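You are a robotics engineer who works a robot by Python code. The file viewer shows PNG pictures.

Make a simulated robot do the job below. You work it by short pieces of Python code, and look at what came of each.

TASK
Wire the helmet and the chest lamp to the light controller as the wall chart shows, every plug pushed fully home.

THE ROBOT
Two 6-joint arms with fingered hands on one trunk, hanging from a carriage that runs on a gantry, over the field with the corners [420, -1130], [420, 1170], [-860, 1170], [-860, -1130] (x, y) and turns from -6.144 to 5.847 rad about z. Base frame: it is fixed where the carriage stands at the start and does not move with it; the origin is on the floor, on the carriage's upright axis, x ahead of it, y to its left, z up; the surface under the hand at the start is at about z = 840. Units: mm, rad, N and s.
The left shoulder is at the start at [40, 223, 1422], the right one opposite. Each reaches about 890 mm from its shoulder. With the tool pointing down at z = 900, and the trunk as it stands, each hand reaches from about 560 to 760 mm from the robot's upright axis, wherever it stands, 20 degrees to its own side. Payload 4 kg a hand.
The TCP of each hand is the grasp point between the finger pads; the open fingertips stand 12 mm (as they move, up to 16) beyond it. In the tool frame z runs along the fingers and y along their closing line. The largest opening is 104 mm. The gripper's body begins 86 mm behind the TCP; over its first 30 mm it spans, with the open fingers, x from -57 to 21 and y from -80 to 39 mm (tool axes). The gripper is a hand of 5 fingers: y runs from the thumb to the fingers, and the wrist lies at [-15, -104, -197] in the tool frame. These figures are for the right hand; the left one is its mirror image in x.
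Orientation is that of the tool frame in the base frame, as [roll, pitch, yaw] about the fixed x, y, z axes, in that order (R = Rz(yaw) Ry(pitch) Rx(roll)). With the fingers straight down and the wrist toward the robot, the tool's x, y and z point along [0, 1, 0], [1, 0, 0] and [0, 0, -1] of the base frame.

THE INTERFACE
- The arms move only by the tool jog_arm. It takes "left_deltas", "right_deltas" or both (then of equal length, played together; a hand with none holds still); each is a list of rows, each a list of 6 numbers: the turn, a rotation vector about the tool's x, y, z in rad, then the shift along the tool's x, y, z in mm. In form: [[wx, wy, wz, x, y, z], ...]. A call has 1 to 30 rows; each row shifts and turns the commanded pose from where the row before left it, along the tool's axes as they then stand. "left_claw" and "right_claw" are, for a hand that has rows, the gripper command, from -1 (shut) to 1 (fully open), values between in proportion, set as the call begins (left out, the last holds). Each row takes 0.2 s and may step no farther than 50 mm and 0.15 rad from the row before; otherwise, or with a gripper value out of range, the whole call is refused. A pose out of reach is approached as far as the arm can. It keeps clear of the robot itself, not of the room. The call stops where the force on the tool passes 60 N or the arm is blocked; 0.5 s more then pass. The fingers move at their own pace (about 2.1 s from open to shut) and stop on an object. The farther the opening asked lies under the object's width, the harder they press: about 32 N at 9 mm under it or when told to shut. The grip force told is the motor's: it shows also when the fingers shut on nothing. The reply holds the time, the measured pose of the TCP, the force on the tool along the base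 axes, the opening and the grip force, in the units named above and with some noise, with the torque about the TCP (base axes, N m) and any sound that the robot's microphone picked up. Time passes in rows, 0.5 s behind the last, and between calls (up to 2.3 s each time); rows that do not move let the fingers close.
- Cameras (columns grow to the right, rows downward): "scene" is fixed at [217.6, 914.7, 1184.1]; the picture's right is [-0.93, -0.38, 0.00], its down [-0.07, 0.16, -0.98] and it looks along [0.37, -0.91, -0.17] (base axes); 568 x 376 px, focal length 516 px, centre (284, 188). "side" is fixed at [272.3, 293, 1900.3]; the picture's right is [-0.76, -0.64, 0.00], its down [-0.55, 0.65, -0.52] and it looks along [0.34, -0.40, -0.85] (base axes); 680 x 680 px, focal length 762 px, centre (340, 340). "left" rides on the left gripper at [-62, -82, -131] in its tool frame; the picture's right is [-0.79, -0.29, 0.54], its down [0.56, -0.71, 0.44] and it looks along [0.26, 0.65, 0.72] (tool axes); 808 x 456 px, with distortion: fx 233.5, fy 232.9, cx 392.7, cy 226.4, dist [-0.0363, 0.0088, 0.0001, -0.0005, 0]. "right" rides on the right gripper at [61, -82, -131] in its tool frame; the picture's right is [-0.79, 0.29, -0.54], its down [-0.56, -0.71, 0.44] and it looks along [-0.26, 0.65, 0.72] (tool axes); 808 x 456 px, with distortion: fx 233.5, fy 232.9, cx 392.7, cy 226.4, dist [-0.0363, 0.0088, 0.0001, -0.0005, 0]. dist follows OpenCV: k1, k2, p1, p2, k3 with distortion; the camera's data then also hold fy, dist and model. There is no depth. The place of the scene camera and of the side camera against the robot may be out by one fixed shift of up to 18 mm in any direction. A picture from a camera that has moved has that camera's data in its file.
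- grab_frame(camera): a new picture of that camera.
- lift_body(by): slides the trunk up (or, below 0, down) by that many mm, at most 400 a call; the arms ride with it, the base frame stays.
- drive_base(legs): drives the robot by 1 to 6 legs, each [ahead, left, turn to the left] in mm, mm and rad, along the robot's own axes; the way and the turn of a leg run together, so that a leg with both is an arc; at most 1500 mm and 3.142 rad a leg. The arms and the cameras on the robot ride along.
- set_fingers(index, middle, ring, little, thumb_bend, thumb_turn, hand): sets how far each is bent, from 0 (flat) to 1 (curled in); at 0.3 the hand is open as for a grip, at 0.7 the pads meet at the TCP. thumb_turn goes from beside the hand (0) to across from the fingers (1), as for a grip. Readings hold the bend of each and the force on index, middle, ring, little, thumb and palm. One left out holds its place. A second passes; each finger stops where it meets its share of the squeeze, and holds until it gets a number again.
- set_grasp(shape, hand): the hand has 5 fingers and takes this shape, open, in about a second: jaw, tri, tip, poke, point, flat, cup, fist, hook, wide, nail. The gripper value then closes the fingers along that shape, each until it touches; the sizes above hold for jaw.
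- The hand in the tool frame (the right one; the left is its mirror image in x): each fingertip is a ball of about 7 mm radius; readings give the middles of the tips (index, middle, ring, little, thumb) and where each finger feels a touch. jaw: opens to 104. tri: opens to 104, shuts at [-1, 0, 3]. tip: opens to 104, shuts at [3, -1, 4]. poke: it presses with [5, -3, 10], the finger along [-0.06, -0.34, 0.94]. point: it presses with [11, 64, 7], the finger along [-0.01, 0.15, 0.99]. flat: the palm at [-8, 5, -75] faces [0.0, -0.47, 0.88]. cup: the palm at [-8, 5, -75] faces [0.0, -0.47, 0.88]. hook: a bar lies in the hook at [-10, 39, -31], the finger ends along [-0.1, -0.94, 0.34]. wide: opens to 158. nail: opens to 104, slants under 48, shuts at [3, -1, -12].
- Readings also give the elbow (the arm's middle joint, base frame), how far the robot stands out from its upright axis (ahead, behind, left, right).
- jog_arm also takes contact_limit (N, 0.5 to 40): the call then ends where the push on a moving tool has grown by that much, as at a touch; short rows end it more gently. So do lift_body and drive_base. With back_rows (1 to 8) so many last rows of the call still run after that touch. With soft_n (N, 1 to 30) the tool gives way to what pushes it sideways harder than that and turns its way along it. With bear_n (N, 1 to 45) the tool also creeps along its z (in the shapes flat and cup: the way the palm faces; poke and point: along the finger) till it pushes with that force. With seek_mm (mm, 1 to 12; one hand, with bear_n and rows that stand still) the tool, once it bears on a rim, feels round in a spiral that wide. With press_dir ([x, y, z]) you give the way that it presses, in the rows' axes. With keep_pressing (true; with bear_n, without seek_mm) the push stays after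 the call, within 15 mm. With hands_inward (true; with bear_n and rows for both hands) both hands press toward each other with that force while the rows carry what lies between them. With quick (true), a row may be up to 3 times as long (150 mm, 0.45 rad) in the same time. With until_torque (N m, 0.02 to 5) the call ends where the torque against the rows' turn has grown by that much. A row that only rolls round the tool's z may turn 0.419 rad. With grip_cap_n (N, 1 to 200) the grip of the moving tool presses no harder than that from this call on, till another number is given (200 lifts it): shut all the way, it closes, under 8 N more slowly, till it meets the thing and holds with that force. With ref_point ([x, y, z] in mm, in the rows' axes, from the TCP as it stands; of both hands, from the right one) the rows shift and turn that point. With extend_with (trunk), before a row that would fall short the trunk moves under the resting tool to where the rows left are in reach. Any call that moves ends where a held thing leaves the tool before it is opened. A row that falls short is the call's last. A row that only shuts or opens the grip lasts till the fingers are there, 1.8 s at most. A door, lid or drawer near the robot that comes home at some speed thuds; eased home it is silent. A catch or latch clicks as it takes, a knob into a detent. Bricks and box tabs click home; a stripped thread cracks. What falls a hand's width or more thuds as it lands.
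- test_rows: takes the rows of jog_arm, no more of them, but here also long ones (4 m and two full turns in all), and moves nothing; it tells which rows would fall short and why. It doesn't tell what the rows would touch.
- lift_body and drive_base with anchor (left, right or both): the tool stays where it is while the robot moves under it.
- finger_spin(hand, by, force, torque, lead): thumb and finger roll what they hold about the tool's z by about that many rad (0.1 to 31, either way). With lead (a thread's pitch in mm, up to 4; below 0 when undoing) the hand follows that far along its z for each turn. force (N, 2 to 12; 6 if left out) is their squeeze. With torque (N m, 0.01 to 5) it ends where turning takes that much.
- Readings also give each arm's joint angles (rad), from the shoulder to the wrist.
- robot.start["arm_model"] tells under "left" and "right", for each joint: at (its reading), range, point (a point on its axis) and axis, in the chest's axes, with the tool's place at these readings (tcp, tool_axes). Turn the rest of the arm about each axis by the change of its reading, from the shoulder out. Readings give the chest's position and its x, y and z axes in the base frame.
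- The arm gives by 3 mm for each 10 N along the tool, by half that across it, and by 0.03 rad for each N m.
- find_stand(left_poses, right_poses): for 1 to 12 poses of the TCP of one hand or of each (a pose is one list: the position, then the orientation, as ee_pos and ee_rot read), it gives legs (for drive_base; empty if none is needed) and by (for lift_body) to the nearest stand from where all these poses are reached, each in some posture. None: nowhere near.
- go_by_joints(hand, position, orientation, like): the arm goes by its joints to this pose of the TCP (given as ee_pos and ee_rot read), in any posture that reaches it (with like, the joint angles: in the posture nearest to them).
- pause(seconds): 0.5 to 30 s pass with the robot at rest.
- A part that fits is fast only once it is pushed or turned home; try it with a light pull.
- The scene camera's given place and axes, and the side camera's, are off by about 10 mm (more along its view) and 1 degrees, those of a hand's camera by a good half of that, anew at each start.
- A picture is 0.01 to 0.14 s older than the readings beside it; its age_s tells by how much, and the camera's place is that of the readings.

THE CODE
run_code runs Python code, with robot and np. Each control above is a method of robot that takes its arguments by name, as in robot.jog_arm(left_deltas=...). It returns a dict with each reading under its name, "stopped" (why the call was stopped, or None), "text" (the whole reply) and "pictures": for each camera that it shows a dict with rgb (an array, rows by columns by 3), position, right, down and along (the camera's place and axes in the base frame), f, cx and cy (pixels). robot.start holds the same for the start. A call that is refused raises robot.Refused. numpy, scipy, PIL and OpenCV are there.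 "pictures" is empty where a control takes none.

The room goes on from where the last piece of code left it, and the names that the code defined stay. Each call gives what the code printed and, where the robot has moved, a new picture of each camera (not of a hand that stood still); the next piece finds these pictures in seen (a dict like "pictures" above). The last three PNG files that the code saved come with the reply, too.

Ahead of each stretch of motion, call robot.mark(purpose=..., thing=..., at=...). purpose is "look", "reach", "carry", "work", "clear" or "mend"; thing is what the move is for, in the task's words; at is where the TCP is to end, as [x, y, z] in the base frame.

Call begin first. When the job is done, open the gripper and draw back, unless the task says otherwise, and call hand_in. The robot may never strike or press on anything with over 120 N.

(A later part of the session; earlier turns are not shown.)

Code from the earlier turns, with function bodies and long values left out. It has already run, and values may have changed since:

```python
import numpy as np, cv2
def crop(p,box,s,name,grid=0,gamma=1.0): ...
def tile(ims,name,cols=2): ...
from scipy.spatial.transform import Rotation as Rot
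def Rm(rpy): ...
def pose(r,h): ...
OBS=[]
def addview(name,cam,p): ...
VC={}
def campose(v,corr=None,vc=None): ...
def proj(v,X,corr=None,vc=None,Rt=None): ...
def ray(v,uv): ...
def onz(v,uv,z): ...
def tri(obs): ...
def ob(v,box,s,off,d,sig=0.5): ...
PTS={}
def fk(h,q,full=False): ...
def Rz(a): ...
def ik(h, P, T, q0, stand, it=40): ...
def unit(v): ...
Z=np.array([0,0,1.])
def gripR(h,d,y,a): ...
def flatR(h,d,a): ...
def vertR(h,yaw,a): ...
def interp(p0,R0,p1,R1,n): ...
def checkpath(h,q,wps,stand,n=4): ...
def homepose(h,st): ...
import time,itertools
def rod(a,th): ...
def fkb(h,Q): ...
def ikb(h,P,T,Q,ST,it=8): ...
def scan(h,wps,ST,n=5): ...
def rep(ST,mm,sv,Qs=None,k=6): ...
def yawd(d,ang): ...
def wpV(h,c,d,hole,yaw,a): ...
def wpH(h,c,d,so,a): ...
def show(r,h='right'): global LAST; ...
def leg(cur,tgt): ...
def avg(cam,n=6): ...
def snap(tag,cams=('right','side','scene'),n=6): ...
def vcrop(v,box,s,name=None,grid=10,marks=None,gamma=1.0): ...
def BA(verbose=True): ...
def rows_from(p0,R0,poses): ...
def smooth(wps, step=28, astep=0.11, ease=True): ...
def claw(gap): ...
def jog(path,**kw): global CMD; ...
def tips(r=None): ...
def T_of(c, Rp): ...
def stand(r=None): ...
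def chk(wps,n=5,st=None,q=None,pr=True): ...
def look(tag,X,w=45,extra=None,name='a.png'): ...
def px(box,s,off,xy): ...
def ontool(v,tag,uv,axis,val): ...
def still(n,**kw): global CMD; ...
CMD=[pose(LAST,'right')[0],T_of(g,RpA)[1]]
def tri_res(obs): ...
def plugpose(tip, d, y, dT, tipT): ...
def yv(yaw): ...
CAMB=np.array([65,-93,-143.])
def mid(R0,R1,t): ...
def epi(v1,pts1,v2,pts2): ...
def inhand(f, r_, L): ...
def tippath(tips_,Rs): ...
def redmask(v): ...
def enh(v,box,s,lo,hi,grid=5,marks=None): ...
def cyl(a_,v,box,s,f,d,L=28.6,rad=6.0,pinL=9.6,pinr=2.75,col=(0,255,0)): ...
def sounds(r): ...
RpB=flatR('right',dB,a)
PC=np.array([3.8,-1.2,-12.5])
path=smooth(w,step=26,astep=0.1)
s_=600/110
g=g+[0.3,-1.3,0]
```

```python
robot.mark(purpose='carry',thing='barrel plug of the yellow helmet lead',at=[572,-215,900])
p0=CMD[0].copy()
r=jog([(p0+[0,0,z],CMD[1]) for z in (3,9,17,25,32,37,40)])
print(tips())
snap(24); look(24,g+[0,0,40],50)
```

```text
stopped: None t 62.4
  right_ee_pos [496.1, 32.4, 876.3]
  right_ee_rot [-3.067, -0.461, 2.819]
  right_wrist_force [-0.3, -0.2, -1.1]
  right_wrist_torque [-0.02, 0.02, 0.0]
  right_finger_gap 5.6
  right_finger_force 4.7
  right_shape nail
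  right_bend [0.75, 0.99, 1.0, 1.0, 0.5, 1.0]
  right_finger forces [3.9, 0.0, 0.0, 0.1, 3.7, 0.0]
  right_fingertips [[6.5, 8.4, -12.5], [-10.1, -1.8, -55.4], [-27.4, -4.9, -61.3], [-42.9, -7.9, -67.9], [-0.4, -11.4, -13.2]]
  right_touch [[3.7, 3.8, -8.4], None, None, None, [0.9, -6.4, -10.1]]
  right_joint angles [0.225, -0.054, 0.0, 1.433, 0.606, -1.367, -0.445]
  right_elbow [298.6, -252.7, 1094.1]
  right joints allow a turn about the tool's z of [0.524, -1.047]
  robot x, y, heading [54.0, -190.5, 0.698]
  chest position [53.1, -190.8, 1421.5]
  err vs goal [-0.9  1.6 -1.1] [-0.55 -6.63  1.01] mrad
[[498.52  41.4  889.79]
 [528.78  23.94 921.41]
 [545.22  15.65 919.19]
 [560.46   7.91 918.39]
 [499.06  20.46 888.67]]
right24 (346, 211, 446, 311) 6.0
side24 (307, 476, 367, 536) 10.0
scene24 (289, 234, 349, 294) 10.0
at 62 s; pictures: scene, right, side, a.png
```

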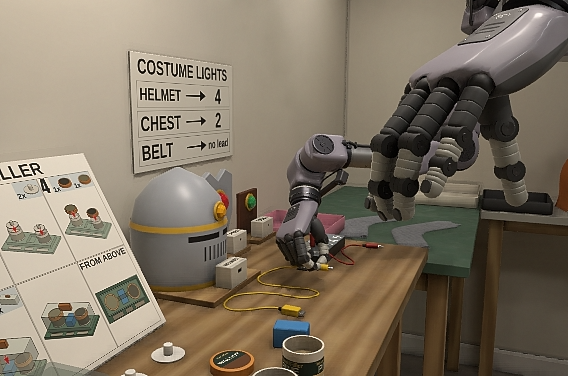

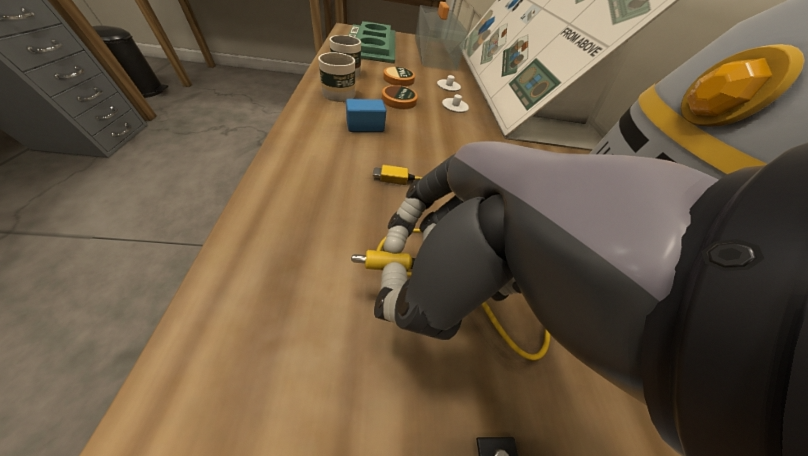

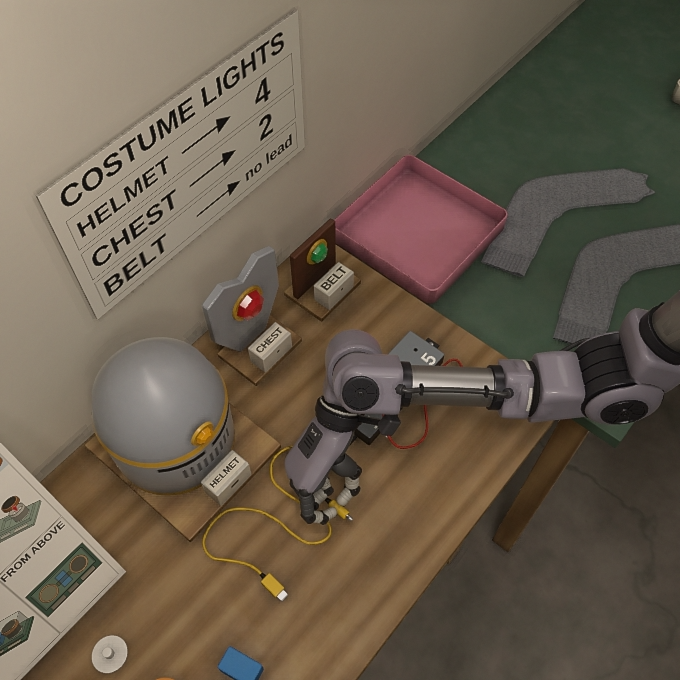

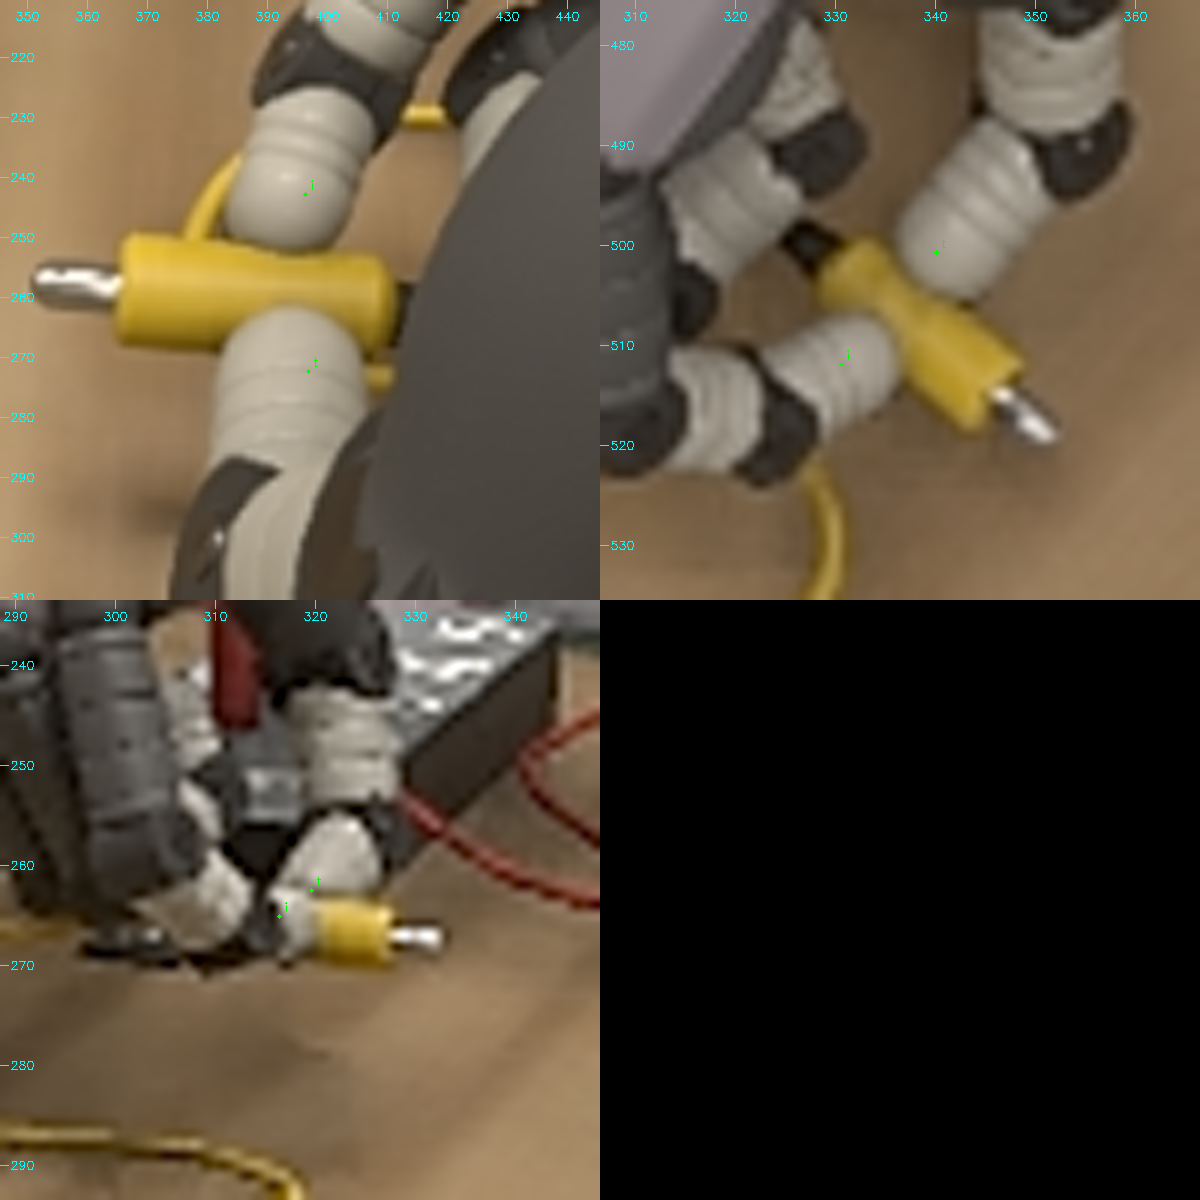

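```python
bR=(346,211);bS=(307,476);bC=(289,234)
ob('right24',bR,6,(0,0),dict(p24r=(387,307),p24f=(120,288),p24t=(32,283)),0.5)
ob('side24',bS,10,(600,0),dict(p24r=(843,268),p24f=(998,398),p24t=(1056,440)),0.5)
ob('scene24',bC,10,(0,600),dict(p24f=(391,933),p24t=(444,938)),0.6)
ob('right21',(337,213),s_,(0,0),dict(Yr=(372,346),Yf=(155,333),Yt=(87,325)),0.6)
BA(False)
Xr,Xf,Xt=PTS['p24r'],PTS['p24f'],PTS['p24t']; print(Xr,Xf,Xt,np.linalg.norm(Xf-Xr),PTS['h4'])
dT,tipT=inhand(Xf,Xr,9.6); print(dT,CMD[1].T@unit(Xt-Xr),tipT)
dT=unit(dT+CMD[1].T@unit(Xt-Xr))
H=PTS['h4'].copy()
for yaw in [0.7,0.8,0.9,1.0,1.1]:
    P_,R_=plugpose(H+[0,0,-9.5],-Z,yv(yaw),dT,tipT)
    print(yaw,'cam box',(P_+R_@CAMB).round())
    chk([(P_+[-70,0,70],mid(CMD[1],R_,0.7)),(P_+[0,0,35],R_),(P_,R_),(P_+[-25,-30,30],R_)],6)
```

```text
[508.51  29.8  886.06] [479.56  30.11 885.84] [470.04  29.76 886.17] 28.94807005653036 [ 572.28 -214.9   869.66]
[ 0.85 -0.27  0.46] [ 0.85 -0.29  0.45] [26.48 -8.85  4.68]
0.7 cam box [ 517. -380.  871.]
[-0.72  0.96  0.    2.15  1.76 -0.24 -1.74] marg 0.36 sv 0.06 err 0.000 elbow [ 327. -621. 1254.] wrist [ 473. -390. 1083.] cam [ 428. -348. 1000.]
[-0.41  0.81  0.    1.59  2.52 -0.75 -2.99] marg 0.01 sv 0.06 err 0.000 elbow [ 335. -570. 1192.] wrist [ 534. -415.  995.] cam [ 520. -363.  907.]
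[-0.34  0.71  0.    1.45  2.44 -0.85 -3.02] marg -0.02 sv 0.30 err 0.000 elbow [ 326. -546. 1166.] wrist [ 534. -415.  960.] cam [ 520. -363.  872.]
[-0.52  0.86  0.    1.58  2.68 -0.78 -3.15] marg -0.14 sv 0.31 err 0.000 elbow [ 329. -590. 1211.] wrist [ 509. -445.  990.] cam [ 495. -393.  902.]
0.8 cam box [ 534. -385.  871.]
[-0.68  1.03  0.    2.09  2.12 -0.31 -2.04] marg 0.39 sv 0.07 err 0.000 elbow [ 351. -618. 1266.] wrist [ 487. -393. 1081.] cam [ 438. -353.  998.]
[-0.36  0.81  0.    1.54  2.46 -0.88 -2.96] marg 0.05 sv 0.10 err 0.000 elbow [ 344. -563. 1188.] wrist [ 554. -418.  995.] cam [ 535. -368.  907.]
[-0.29  0.71  0.    1.39  2.38 -0.97 -2.99] marg 0.01 sv 0.30 err 0.000 elbow [ 337. -537. 1163.] wrist [ 554. -418.  960.] cam [ 535. -368.  872.]
[-0.47  0.86  0.    1.54  2.59 -0.89 -3.09] marg -0.08 sv 0.30 err 0.000 elbow [ 337. -583. 1207.] wrist [ 529. -448.  990.] cam [ 510. -398.  902.]
0.9 cam box [ 551. -388.  871.]
[-0.64  1.04  0.    2.03  2.24 -0.42 -2.16] marg 0.42 sv 0.11 err 0.000 elbow [ 358. -615. 1265.] wrist [ 500. -396. 1078.] cam [ 449. -358.  997.]
[-0.3   0.8   0.    1.48  2.39 -1.01 -2.93] marg 0.08 sv 0.15 err 0.000 elbow [ 353. -553. 1184.] wrist [ 575. -419.  995.] cam [ 550. -371.  907.]
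[-0.23  0.71  0.    1.33  2.31 -1.1  -2.97] marg 0.03 sv 0.29 err 0.000 elbow [ 348. -526. 1160.] wrist [ 575. -419.  960.] cam [ 550. -371.  872.]
[-0.41  0.85  0.    1.49  2.51 -1.01 -3.04] marg -0.04 sv 0.29 err 0.000 elbow [ 345. -575. 1201.] wrist [ 550. -449.  990.] cam [ 525. -401.  902.]
1.0 cam box [ 568. -389.  871.]
[-0.6   1.04  0.    1.98  2.28 -0.54 -2.2 ] marg 0.42 sv 0.15 err 0.000 elbow [ 361. -610. 1260.] wrist [ 514. -397. 1075.] cam [ 459. -362.  995.]
[-0.24  0.79  0.    1.42  2.33 -1.15 -2.91] marg 0.10 sv 0.19 err 0.000 elbow [ 362. -540. 1178.] wrist [ 595. -418.  995.] cam [ 566. -372.  907.]
[-0.16  0.7   0.    1.26  2.25 -1.24 -2.96] marg 0.04 sv 0.27 err 0.000 elbow [ 359. -513. 1156.] wrist [ 595. -418.  960.] cam [ 566. -372.  872.]
[-0.35  0.84  0.    1.44  2.43 -1.14 -3.  ] marg -0.00 sv 0.28 err 0.000 elbow [ 353. -564. 1194.] wrist [ 570. -448.  990.] cam [ 541. -402.  902.]
1.1 cam box [ 586. -388.  871.]
[-0.55  1.02  0.    1.93  2.28 -0.66 -2.22] marg 0.43 sv 0.19 err 0.000 elbow [ 362. -605. 1252.] wrist [ 529. -397. 1072.] cam [ 470. -365.  993.]
[-0.17  0.77  0.    1.35  2.26 -1.29 -2.9 ] marg 0.11 sv 0.24 err 0.000 elbow [ 372. -526. 1172.] wrist [ 615. -415.  995.] cam [ 582. -372.  907.]
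[-0.09  0.68  0.    1.19  2.18 -1.37 -2.96] marg 0.04 sv 0.26 err 0.000 elbow [ 372. -498. 1153.] wrist [ 615. -415.  960.] cam [ 582. -372.  872.]
[-0.28  0.82  0.    1.38  2.35 -1.27 -2.98] marg 0.02 sv 0.27 err 0.000 elbow [ 361. -551. 1187.] wrist [ 590. -445.  990.] cam [ 557. -402.  902.]
at 62 s; pictures: none, as the robot has not moved
```

```python
def scan2(wps,ST,q0,n=4):
    N=len(ST); Q=np.tile(np.array(q0,float),(N,1))
    Rb=Rot.from_euler('z',ST[:,2:3]).as_matrix(); p0,T0=fk('right',q0)
    P0=Rb@p0+ST[:,[0,1,3]]; T0=Rb@T0; out=[]
    for j,(p1,R1) in enumerate(wps):
        w=Rot.from_matrix(np.transpose(T0,(0,2,1))@R1).as_rotvec(); mm=np.full(N,9.);sv=np.full(N,9.)
        for k in range(1,n+1):
            Q,e,m,s,W=ikb('right',P0+(np.array(p1)-P0)*k/n,T0@Rot.from_rotvec(w*k/n).as_matrix(),Q,ST,6)
            m[e>3e-3]=-9; mm=np.minimum(mm,m); sv=np.minimum(sv,s)
        P0=np.tile(np.array(p1,float),(N,1)); T0=np.tile(R1,(N,1,1)); out.append((mm,sv,Q.copy(),m,s))
    return out
ST=np.array(list(itertools.product([0,54,100,140],range(-460,-60,50),[0.5,0.6,0.7,0.8,0.9,1.0],[1340,1380,1422,1460])),float)
dC=unit((PTS['Jf']+PTS['Jt']-2*PTS['Jr'])*[1,1,0]); cC=PTS['Jr']+dC*11; cC[2]=848; print(cC,dC)
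aC=np.radians(27)
def wpH2(c,d,so,a): return [T_of(p,R) for p,R in wpH('right',c,d,so,a)]
oC=scan2(wpH2(cC,dC,PTS['Cs'],aC),ST,LAST['right_joint angles'])
mCp=np.minimum(oC[0][3],oC[1][0]); sCp=np.minimum(oC[0][4],oC[1][1])
mC=np.minimum(mCp,np.min([o[0] for o in oC[1:]],0)); sC=np.minimum(sCp,np.min([o[1] for o in oC[1:]],0))
print('C all'); rep(ST,mC,sC,None,5)
for yaw in [0.7,0.9,1.1]:
    P_,R_=plugpose(H+[0,0,-9.5],-Z,yv(yaw),dT,tipT)
    oB=scan2([(P_+[-70,60,80],mid(CMD[1],R_,0.6)),(P_+[0,0,35],R_),(P_,R_),(P_+[-25,-30,30],R_)],ST,LAST['right_joint angles'])
    mB=np.min([o[0] for o in oB[1:]],0); sB=np.min([o[1] for o in oB[1:]],0)
    print(yaw,'B+Cpick'); rep(ST,np.minimum(mB,mCp),np.minimum(sB,sCp),[oB[2][2]],4)
    print(yaw,'B+C'); rep(ST,np.minimum(mB,mC),np.minimum(sB,sC),[oB[2][2]],3)
```

```text
[ 477.04 -290.3   848.  ] [-0.97 -0.24  0.  ]
C all
[ 100.  -110.     0.6 1422. ] 0.22 0.18
[   0.  -110.     0.5 1340. ] 0.24 0.1
[   0.  -110.     0.6 1380. ] 0.19 0.09
[  54.  -160.     0.6 1380. ] 0.19 0.18
[  54.  -110.     0.5 1380. ] 0.18 0.21
0.7 B+Cpick
[   0.  -310.     0.7 1380. ] 0.43 0.21 [-0.09  0.53  0.    1.55  1.93 -0.78 -2.57]
[  54.  -360.     0.7 1422. ] 0.38 0.22 [-0.1   0.31  0.    1.52  1.75 -0.78 -2.62]
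[   0.  -410.     0.8 1380. ] 0.42 0.19 [-0.02  0.4   0.    1.54  1.72 -0.69 -2.45]
[  54.  -410.     0.8 1422. ] 0.4 0.19 [-0.1   0.31  0.    1.53  1.74 -0.68 -2.59]
0.7 B+C
[   0.  -110.     0.5 1340. ] 0.16 0.1 [-0.13  0.82  0.    1.47  2.29 -1.02 -2.73]
[  54.  -210.     0.6 1340. ] 0.1 0.14 [-0.33  0.76  0.    1.79  2.18 -0.7  -2.63]
[  54.  -160.     0.5 1340. ] 0.08 0.18 [-0.26  0.75  0.    1.73  2.17 -0.85 -2.64]
0.9 B+Cpick
[   0.  -360.     0.8 1340. ] 0.46 0.23 [-0.06  0.63  0.    1.59  1.98 -0.87 -2.51]
[   0.  -460.     0.9 1380. ] 0.45 0.23 [ 0.07  0.46  0.    1.39  1.85 -0.85 -2.56]
[   0.  -460.     0.9 1340. ] 0.45 0.21 [ 0.03  0.51  0.    1.56  1.79 -0.8  -2.39]
[  54.  -460.     0.9 1380. ] 0.47 0.21 [-0.06  0.4   0.    1.59  1.74 -0.77 -2.47]
0.9 B+C
[   0.  -110.     0.5 1340. ] 0.23 0.1 [ 0.02  0.77  0.    1.3   2.19 -1.33 -2.74]
[  54.  -110.     0.5 1380. ] 0.11 0.21 [-0.12  0.73  0.    1.37  2.21 -1.27 -2.84]
[  54.  -110.     0.5 1340. ] 0.11 0.1 [-0.19  0.84  0.    1.52  2.3  -1.18 -2.77]
1.1 B+Cpick
[   0.  -460.     0.9 1340. ] 0.45 0.29 [ 0.15  0.53  0.    1.39  1.88 -1.07 -2.52]
[ 100.  -460.     0.9 1380. ] 0.44 0.27 [-0.06  0.39  0.    1.6   1.75 -0.96 -2.52]
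[  54. -460.    1. 1340.] 0.44 0.22 [-0.12  0.65  0.    1.65  2.01 -0.83 -2.51]
[  54.  -460.     0.9 1340. ] 0.43 0.27 [ 0.01  0.49  0.    1.6   1.81 -0.98 -2.44]
1.1 B+C
[   0.  -110.     0.5 1340. ] 0.22 0.1 [ 0.21  0.7   0.    1.11  2.06 -1.64 -2.78]
[  54.  -110.     0.5 1340. ] 0.17 0.1 [-0.03  0.77  0.    1.37  2.18 -1.48 -2.77]
[  54.  -110.     0.5 1380. ] 0.15 0.21 [ 0.04  0.68  0.    1.21  2.08 -1.56 -2.85]
at 62 s; pictures: none, as the robot has not moved
```

```python
YAW=0.75
Ph,Rh=plugpose(H+[0,0,16],-Z,yv(YAW),dT,tipT)
R1=mid(CMD[1],Rh,0.4); P1=np.array([497,15,950.])-R1@PC
q=chk([(P1,R1)],6)
st2=np.array([54,-360,0.7,1421.5]); sh=np.array([0,-169.5,0])
P_,R_=plugpose(H+[0,0,-9.5],-Z,yv(YAW),dT,tipT)
w2=[(P1+sh,R1),(np.array([525,-212,945.]),mid(R1,Rh,0.7)),(Ph,Rh)]
chk(w2[1:]+[(P_,R_),(P_+[-35,-35,30],R_)],8,st2,q)
for p_,Rr_ in [(P1,R1)]+smooth(w2,step=16,astep=0.075)[::2]: print((p_+Rr_@tipT).round(),(p_+Rr_@CAMB).round(),(p_+Rr_@np.array([-48,20,-45.])).round(),(p_+Rr_@np.array([10,45,-25.])).round(),(p_+Rr_@np.array([-15,-104,-197.])).round())
print(onz('side0',(500,300),842), tri_res([('side0',(621,440)),('scene0',(470,268))]))
```

```text
[-0.   -0.09  0.    1.87  0.59 -1.24 -0.96] marg 0.31 sv 0.41 err 0.000 elbow [ 230. -294. 1079.] wrist [ 506. -133. 1102.] cam [ 434.  -95. 1038.]
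[-0.25  0.24  0.    1.96  1.19 -0.81 -1.81] marg 0.34 sv 0.28 err 0.000 elbow [ 239. -602. 1090.] wrist [ 492. -407. 1050.] cam [ 457. -362.  963.]
[-0.11  0.35  0.    1.61  1.72 -0.81 -2.52] marg 0.48 sv 0.24 err 0.000 elbow [ 301. -597. 1097.] wrist [ 544. -417.  985.] cam [ 527. -366.  897.]
[-0.07  0.33  0.    1.49  1.77 -0.83 -2.63] marg 0.37 sv 0.25 err 0.000 elbow [ 305. -586. 1095.] wrist [ 544. -417.  960.] cam [ 527. -366.  872.]
[-0.26  0.41  0.    1.74  1.79 -0.75 -2.55] marg 0.38 sv 0.23 err 0.000 elbow [ 279. -643. 1109.] wrist [ 509. -452.  990.] cam [ 492. -401.  902.]
[476.  12. 930.] [ 430. -109. 1046.] [546.  27. 991.] [488.  56. 974.] [ 506. -133. 1102.]
[ 476. -162.  930.] [ 429. -284. 1044.] [ 544. -146.  993.] [ 487. -118.  974.] [ 504. -308. 1101.]
[ 479. -180.  929.] [ 425. -310. 1032.] [ 539. -165. 1000.] [ 483. -138.  977.] [ 495. -333. 1096.]
[ 484. -198.  928.] [ 426. -336. 1017.] [ 534. -183. 1006.] [ 480. -158.  978.] [ 489. -359. 1087.]
[ 492. -211.  926.] [ 432. -357.  999.] [ 531. -198. 1010.] [ 479. -174.  976.] [ 486. -380. 1076.]
[ 502. -218.  923.] [ 441. -371.  981.] [ 529. -209. 1013.] [ 481. -186.  974.] [ 487. -397. 1063.]
[ 513. -220.  921.] [ 455. -379.  963.] [ 529. -215. 1014.] [ 484. -192.  970.] [ 492. -407. 1049.]
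[ 537. -219.  908.] [ 483. -383.  935.] [ 541. -218. 1002.] [ 501. -195.  955.] [ 511. -413. 1023.]
[ 566. -216.  889.] [ 518. -383.  903.] [ 560. -219.  983.] [ 524. -196.  933.] [ 538. -416.  992.]
[ 530.54 -433.93  842.  ] (array([ 245.6 , -364.46,  797.5 ]), [[0.7, 0.4], [-0.5, -0.0]])
at 62 s; pictures: none, as the robot has not moved
```

```python
robot.mark(purpose='carry',thing='barrel plug of the yellow helmet lead',at=Ph.round().tolist())
r=jog(smooth([CMD,(P1,R1)],step=16,astep=0.075))
def drive(tgt):
    global CMD
    c0=np.array(LAST['robot x, y, heading']); p0,R0=pose(LAST,'right'); dp=R0.T@(CMD[0]-p0); dR=R0.T@CMD[1]
    r=robot.drive_base(legs=[leg(c0,tgt)]); show(r)
    p,R=pose(r,'right'); CMD=[p+R@dp,R@dR]; return r
ok=not r['stopped']
if ok:
    r=drive((54,-360,0.7)); ok=not r['stopped']
if ok:
    path=smooth([CMD,(np.array([525,-212,945.]),mid(R1,Rh,0.7)),(Ph,Rh)],step=16,astep=0.075)
    t=robot.test_rows(right_deltas=rows_from(*CMD,path))['text']; print(t)
    if t.startswith('every row'): r=jog(path)
snap(25); look(25,H+[0,0,22],50,{k:PTS[k] for k in ['h2','h3','h4','h5']})
```

```text
stopped: None t 65.3
  right_ee_pos [500.6, 19.9, 936.6]
  right_ee_rot [2.873, 0.082, -3.129]
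  right_wrist_force [-0.5, 0.3, -1.1]
  right_wrist_torque [0.0, 0.01, -0.01]
  right_finger_gap 5.6
  right_finger_force 3.7
  right_shape nail
  right_bend [0.75, 0.99, 1.0, 1.0, 0.5, 1.0]
  right_finger forces [3.9, 0.0, 0.1, 0.0, 3.6, 0.0]
  right_fingertips [[6.5, 8.4, -12.5], [-10.1, -1.8, -55.4], [-27.4, -4.9, -61.3], [-42.9, -7.9, -67.9], [-0.4, -11.4, -13.2]]
  right_touch [[3.7, 4.0, -9.5], None, None, None, [1.1, -5.8, -11.0]]
  right_joint angles [-0.003, -0.093, 0.0, 1.864, 0.588, -1.236, -0.972]
  right_elbow [230.3, -293.6, 1078.0]
  right joints allow a turn about the tool's z of [0.175, -1.396]
  robot x, y, heading [54.0, -190.5, 0.698]
  chest position [53.1, -190.8, 1421.5]
  err vs goal [-1.06  0.37 -2.  ] [ 0.23 -2.72 -0.42] mrad
stopped: None t 67.0
  right_ee_pos [499.6, -148.4, 937.5]
  right_ee_rot [2.874, 0.082, -3.128]
  right_wrist_force [1.3, 0.2, -0.7]
  right_wrist_torque [0.04, -0.01, -0.02]
  right_finger_gap 5.6
  right_finger_force 4.0
  right_shape nail
  right_bend [0.75, 0.99, 1.0, 1.0, 0.5, 1.0]
  right_finger forces [3.8, 0.0, 0.1, 0.0, 3.7, 0.0]
  right_fingertips [[6.5, 8.4, -12.5], [-10.1, -1.8, -55.4], [-27.4, -4.9, -61.3], [-42.9, -7.9, -67.9], [-0.4, -11.4, -13.2]]
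  right_touch [[4.0, 4.3, -9.5], None, None, None, [1.1, -6.4, -9.3]]
  right_joint angles [-0.005, -0.094, 0.0, 1.866, 0.588, -1.236, -0.972]
  right_elbow [230.7, -460.1, 1079.2]
  robot x, y, heading [52.9, -360.1, 0.7]
  chest position [53.7, -358.8, 1420.8]
every row is in reach
right fingertips at the last pose, as now bent (base frame): [[562.0, -211.0, 912.0], [553.0, -247.0, 943.0], [560.0, -250.0, 959.0], [567.0, -254.0, 975.0], [578.0, -225.0, 913.0]]
stopped: None t 70.6
  right_ee_pos [576.6, -206.3, 910.8]
  right_ee_rot [2.579, 1.01, -2.88]
  right_wrist_force [-0.2, 0.4, 0.0]
  right_wrist_torque [0.01, -0.01, -0.03]
  right_finger_gap 5.5
  right_finger_force 4.5
  right_shape nail
  right_bend [0.75, 0.99, 1.0, 1.0, 0.5, 1.0]
  right_finger forces [3.8, 0.1, 0.0, 0.1, 3.6, 0.1]
  right_fingertips [[6.5, 8.4, -12.5], [-10.1, -1.8, -55.4], [-27.4, -4.9, -61.3], [-42.9, -7.9, -67.9], [-0.4, -11.4, -13.2]]
  right_touch [[4.1, 3.8, -8.9], None, None, None, [0.8, -6.9, -9.9]]
  right_joint angles [-0.098, 0.344, 0.0, 1.592, 1.728, -0.815, -2.539]
  right_elbow [301.1, -594.9, 1093.8]
  right joints allow a turn about the tool's z of [1.047, -1.396]
  robot x, y, heading [54.8, -358.1, 0.698]
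  chest position [53.7, -359.2, 1420.8]
  err vs goal [-0.9   1.94 -1.87] [4.08 0.37 1.32] mrad
right25 (311, 209, 411, 309) 6.0
side25 (372, 327, 432, 387) 10.0
scene25 (292, 200, 352, 260) 10.0
at 71 s; pictures: scene, right, left, side, a.png
```

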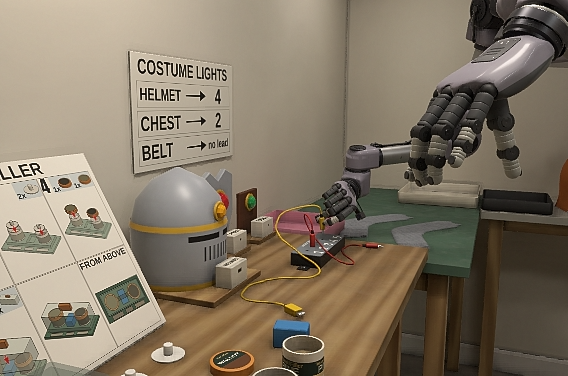

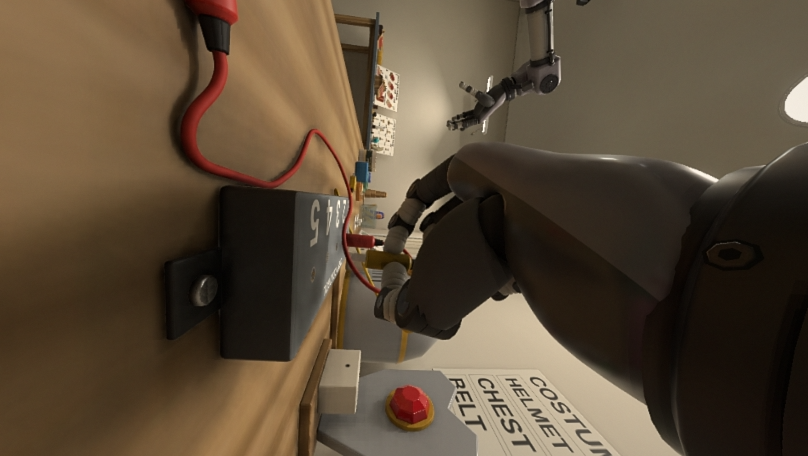

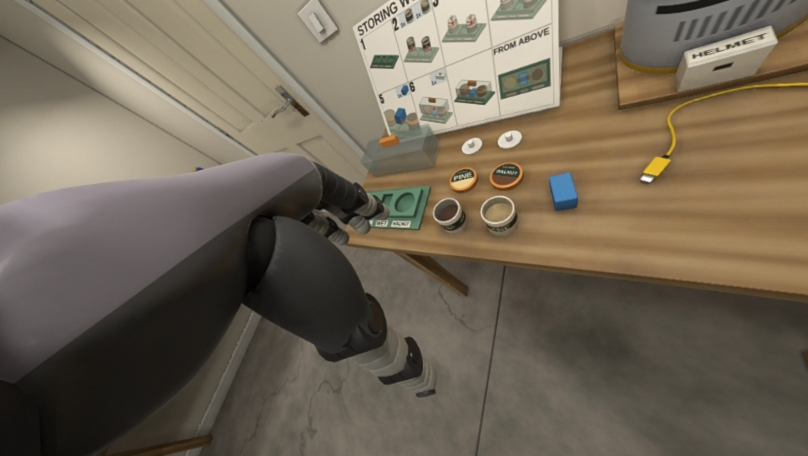

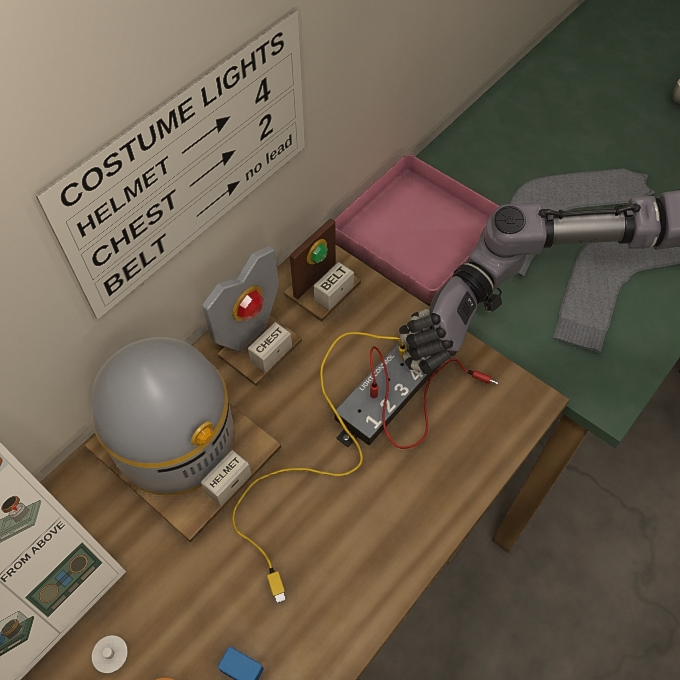

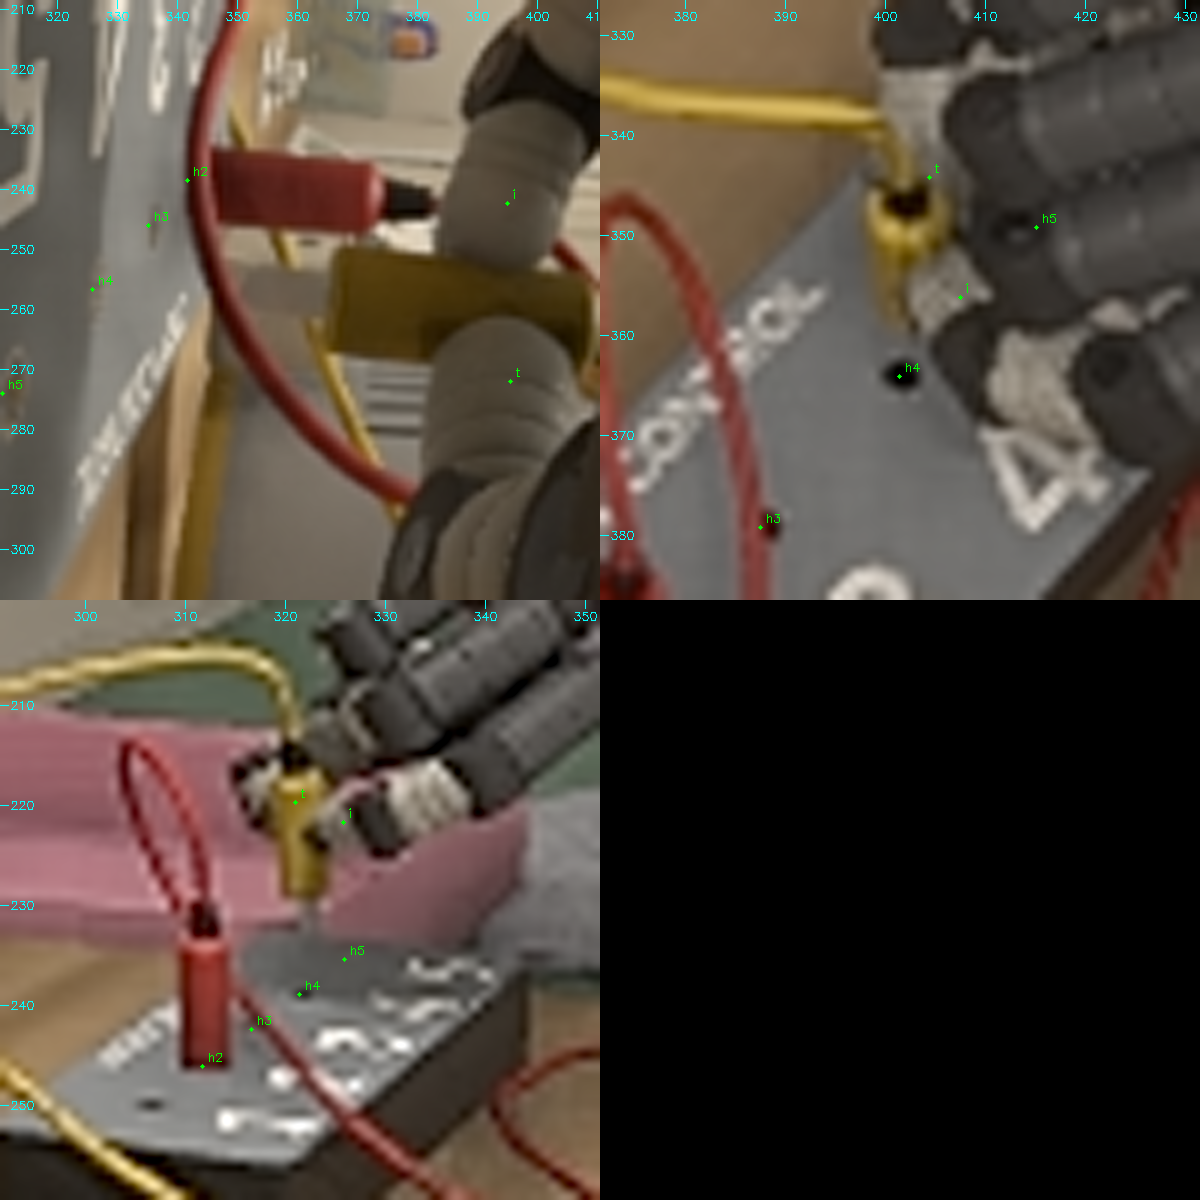

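```python
snap(25,n=12)
tile([enh('right25',(305,235,375,285),8.5,30,190),enh('right25',(360,235,420,285),10,10,150),enh('side25',(390,338,418,366),21,15,190),enh('scene25',(308,212,336,240),21,15,190)],'a.png')
vcrop('right25',(150,170,400,420),4.4,'b.png',20,{k:PTS[k] for k in PTS if k[0] in 'hKHC'},0.7)
```

```text
at 71 s; pictures: a.png, b.png
```

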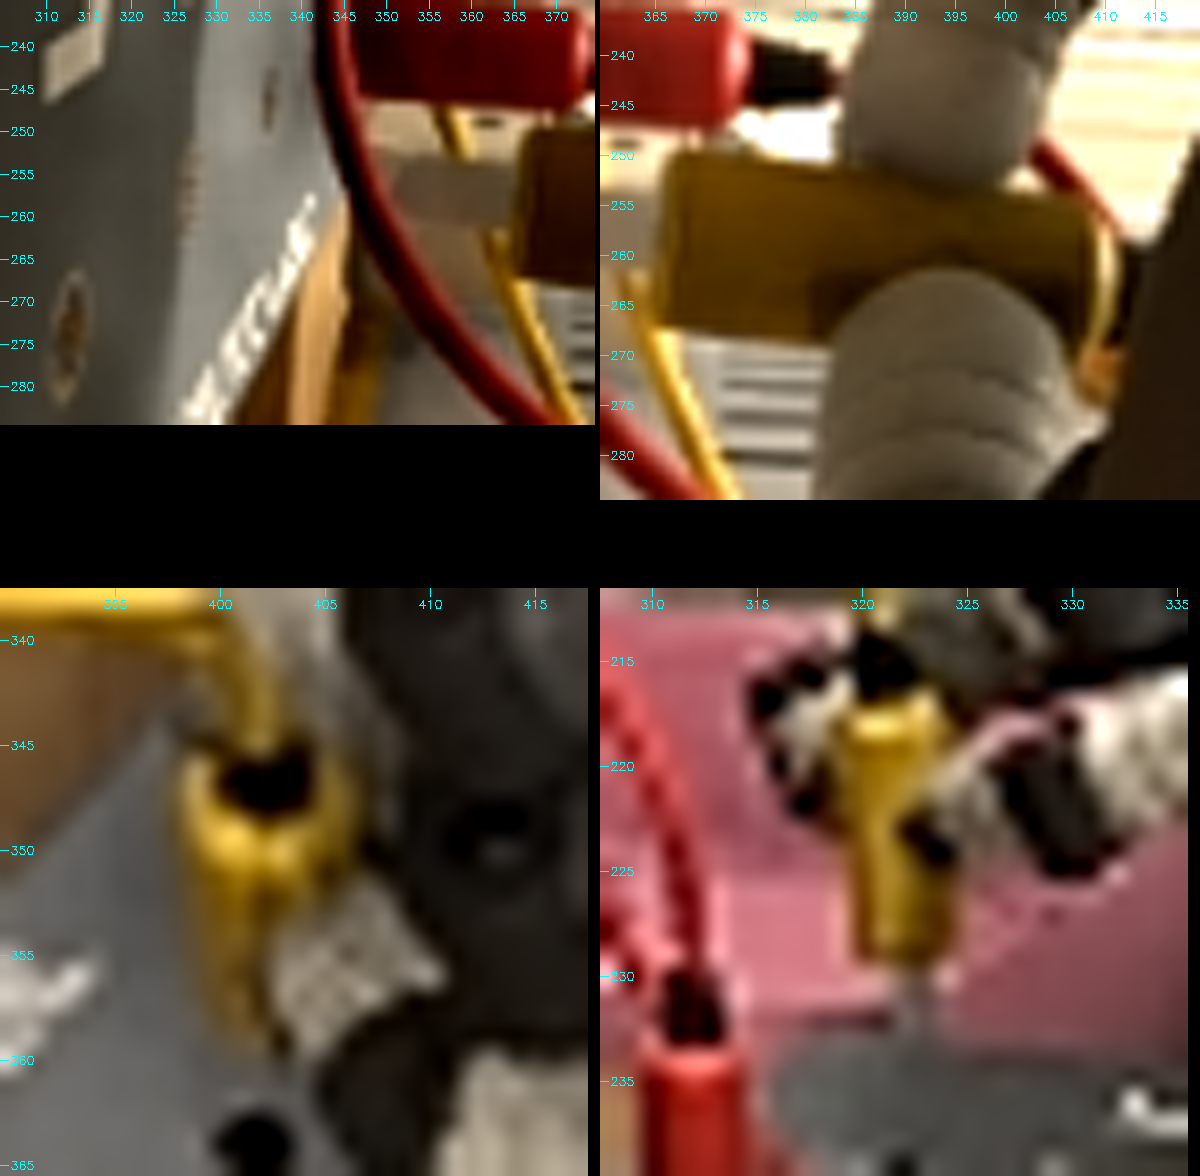

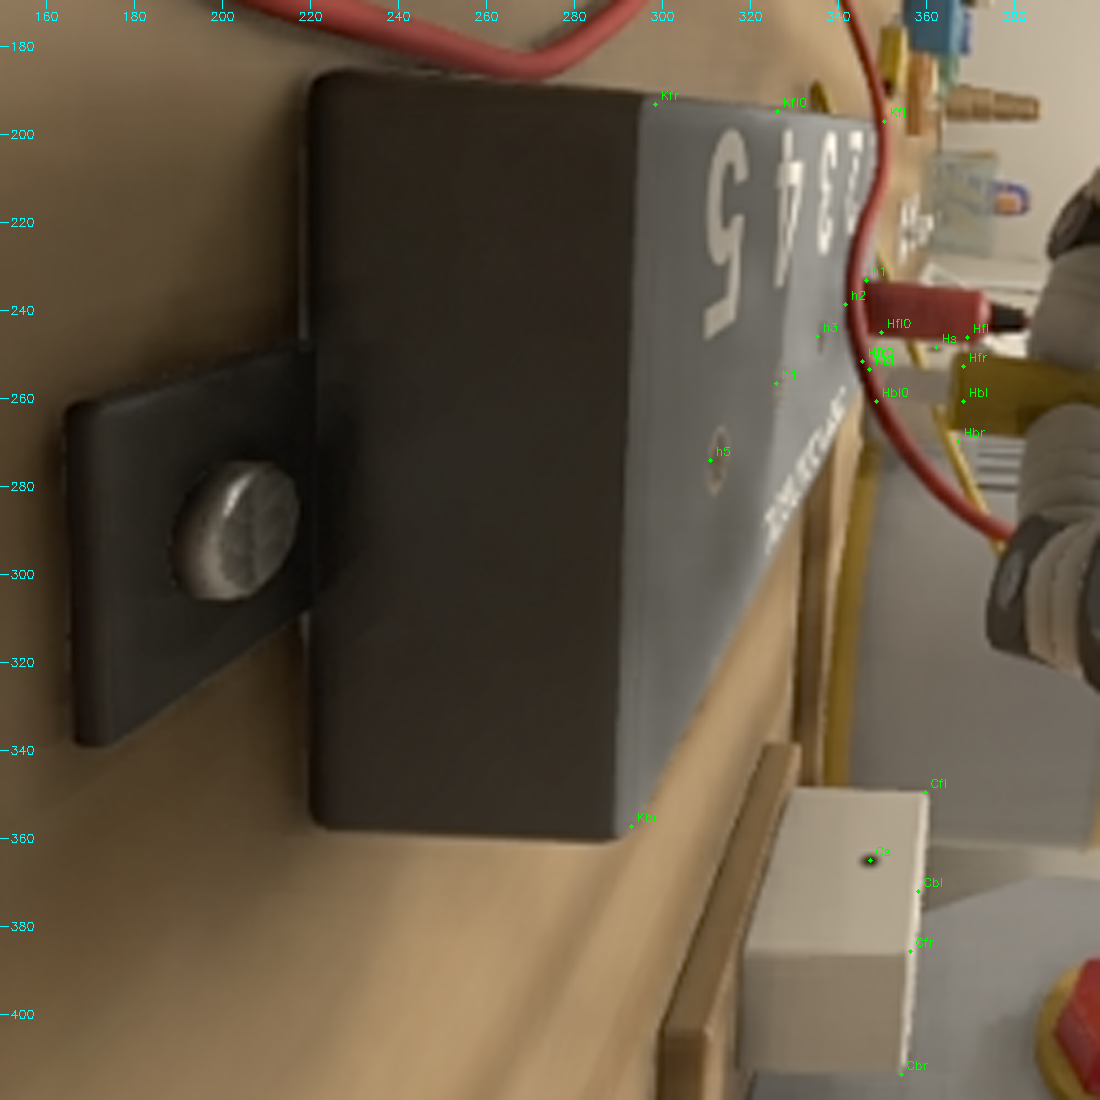

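```python
ob('right25',(305,235),8.5,(0,0),dict(h5=(70,335),h4=(188,196),h3=(269,103),Hs=(488,122),p25t=(382,187)),0.4)
ob('right25',(360,235),10,(600,0),dict(p25f=(659,241),p25r=(1088,287)),0.4)
ob('right25',(150,170),4.4,(0,0),dict(Cs=(870,860),Cfl=(928,793),Cfr=(912,954),Cbr=(903,1072)),0.5)
ob('side25',(390,338),21,(0,588),dict(p25r=(265,808)),0.35)
ob('scene25',(308,212),21,(600,588),dict(p25r=(890,716),p25f=(906,960)),0.35)
BA(False)
H=PTS['h4'].copy(); Xr,Xf=PTS['p25r'],PTS['p25f']; d=unit(Xf-Xr)
print(H,Xr,Xf,d,np.linalg.norm(Xf-Xr),'tip',Xf+d*9.6-H, VC['right25'])
for v,k,uv,s in OBS:
    if k.startswith('p25') and k in PTS: print(v,k,proj(v,PTS[k])-uv)
print(proj('right25',Xf+d*9.6),px((305,235),8.5,(0,0),(382,187)))
print('expected d',CMD[1]@dT, 'tip',CMD[0]+CMD[1]@tipT-H)
```

```text
[ 572.27 -214.83  869.71] [ 573.33 -211.85  922.63] [ 571.45 -214.78  894.09] [-0.07 -0.1  -0.99] 28.757754709363233 tip [-1.45 -0.93 14.84] [ 0.    0.   -0.   -0.5  -0.28 -0.44]
right25 p25f [-0.07 -0.04]
right25 p25r [-0.15 -0.21]
side25 p25r [-0.03 -0.26]
scene25 p25r [-0.23 -0.26]
scene25 p25f [-0.08 -0.21]
[350.86 257.49] [349.94 257.  ]
expected d [ 0.  0. -1.] tip [ 0.01 -0.07 15.94]
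at 71 s; pictures: none, as the robot has not moved
```

```python
ims=[]
for f_,d_ in [(Xf,d),(Xr+np.array([-0.035,-0.05,-1])*28.7,[-0.035,-0.05,-1])]:
    for v,b in [('scene25',(308,212,336,240)),('side25',(390,338,418,366))]:
        ims.append(cyl(enh(v,b,21,15,190),v,b,21,f_-np.array([0,0,0]),d_))
tile(ims,'a.png')
```

```text
at 71 s; pictures: a.png
```

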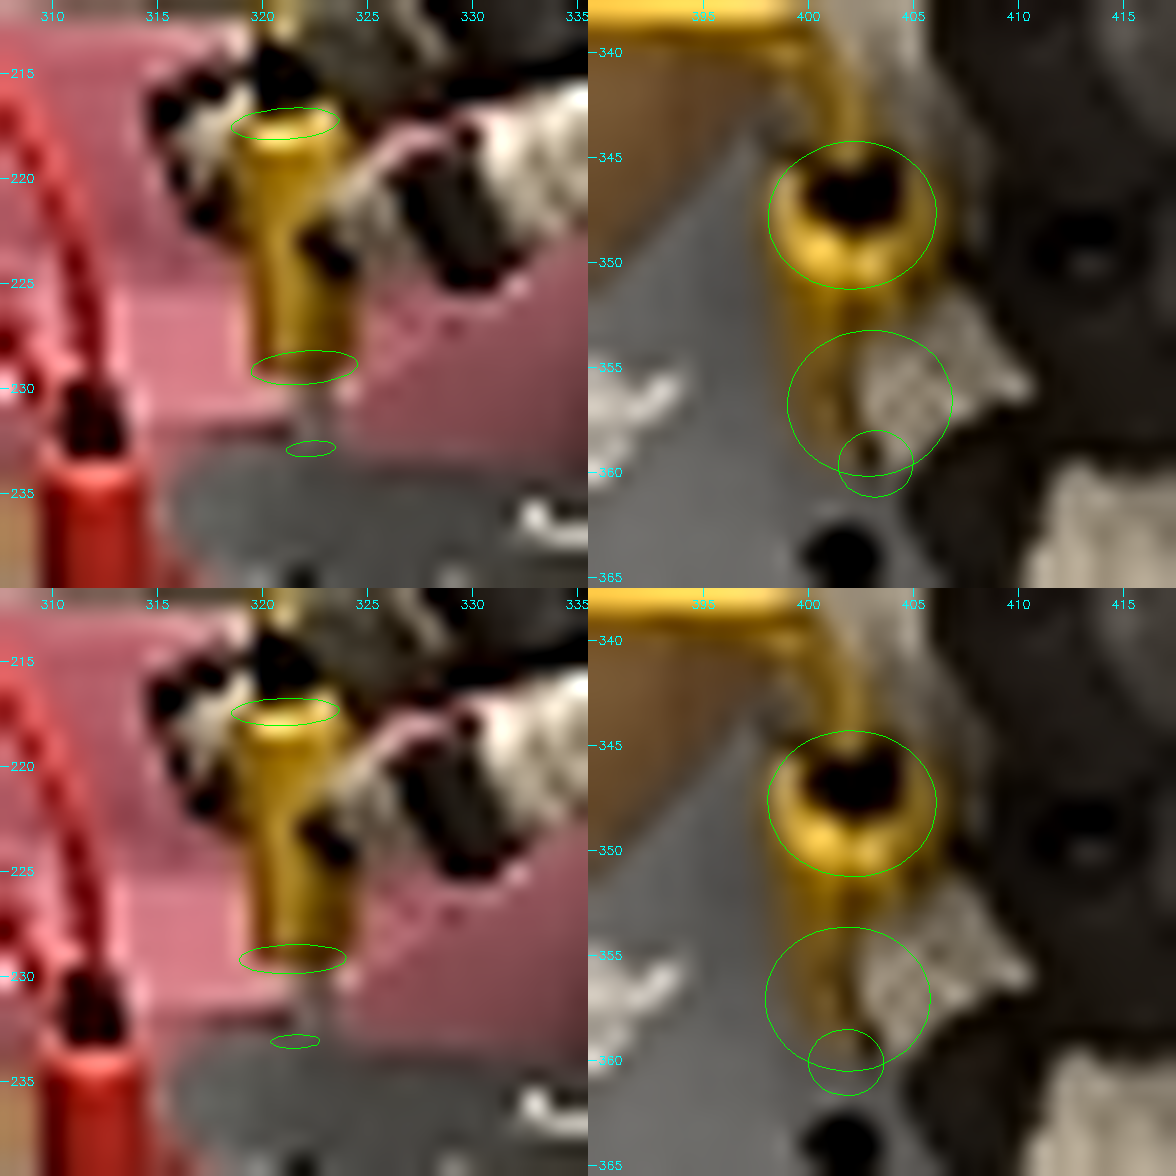

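```python
dT,tipT=inhand(Xf,Xr,9.6)
ax=np.cross(d,-Z); print(np.degrees(np.linalg.norm(ax)))
Rh=Rot.from_rotvec(ax*0.65).as_matrix()@CMD[1]; print(Rh@dT)
t0_=CMD[0]+CMD[1]@tipT
robot.mark(purpose='work',thing='barrel plug of the yellow helmet lead into socket 4',at=(H-[0,0,9.6]-Rh@tipT).round().tolist())
us=[0.15,0.45,0.8,1,1]
path=tippath([t0_+(H+[0,0,4]-t0_)*np.array([u_,u_,k]) for u_,k in zip(us,[0.1,0.3,0.6,0.85,1])],[mid(CMD[1],Rh,u_) for u_ in us])
r=jog(path)
snap(26,n=10)
f_=H+[0,0,13.6]; ims=[]
for v,b in [('scene26',(308,216,336,244)),('side26',(390,342,418,370))]: ims.append(cyl(enh(v,b,21,15,190),v,b,21,f_,Rh@dT))
ims.append(enh('right26',(325,235,385,290),9.8,30,190,5,{k:PTS[k] for k in ['h3','h4','h5']}))
tile(ims,'a.png')
```

```text
6.932254958082103
[-0.02 -0.04 -1.  ]
stopped: None t 72.0
  right_ee_pos [577.1, -207.5, 899.6]
  right_ee_rot [2.473, 1.066, -2.974]
  right_wrist_force [0.2, 0.5, -0.2]
  right_wrist_torque [0.0, 0.0, -0.02]
  right_finger_gap 5.5
  right_finger_force 3.9
  right_shape nail
  right_bend [0.75, 0.99, 1.0, 1.0, 0.5, 1.0]
  right_finger forces [3.8, 0.0, 0.0, 0.1, 3.6, 0.0]
  right_fingertips [[6.5, 8.4, -12.5], [-10.1, -1.8, -55.4], [-27.4, -4.9, -61.3], [-42.9, -7.9, -67.9], [-0.4, -11.4, -13.2]]
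  right_touch [[4.2, 4.3, -9.2], None, None, None, [1.5, -6.6, -10.7]]
  right_joint angles [-0.08, 0.349, 0.0, 1.48, 1.909, -0.838, -2.766]
  right_elbow [306.2, -592.1, 1096.8]
  right joints allow a turn about the tool's z of [1.047, -1.222]
  robot x, y, heading [54.8, -358.1, 0.698]
  chest position [53.7, -359.3, 1420.8]
  err vs goal [-0.64  1.69 -2.92] [ 2.43 -0.29 -1.17] mrad
at 72 s; pictures: scene, right, side, a.png
```

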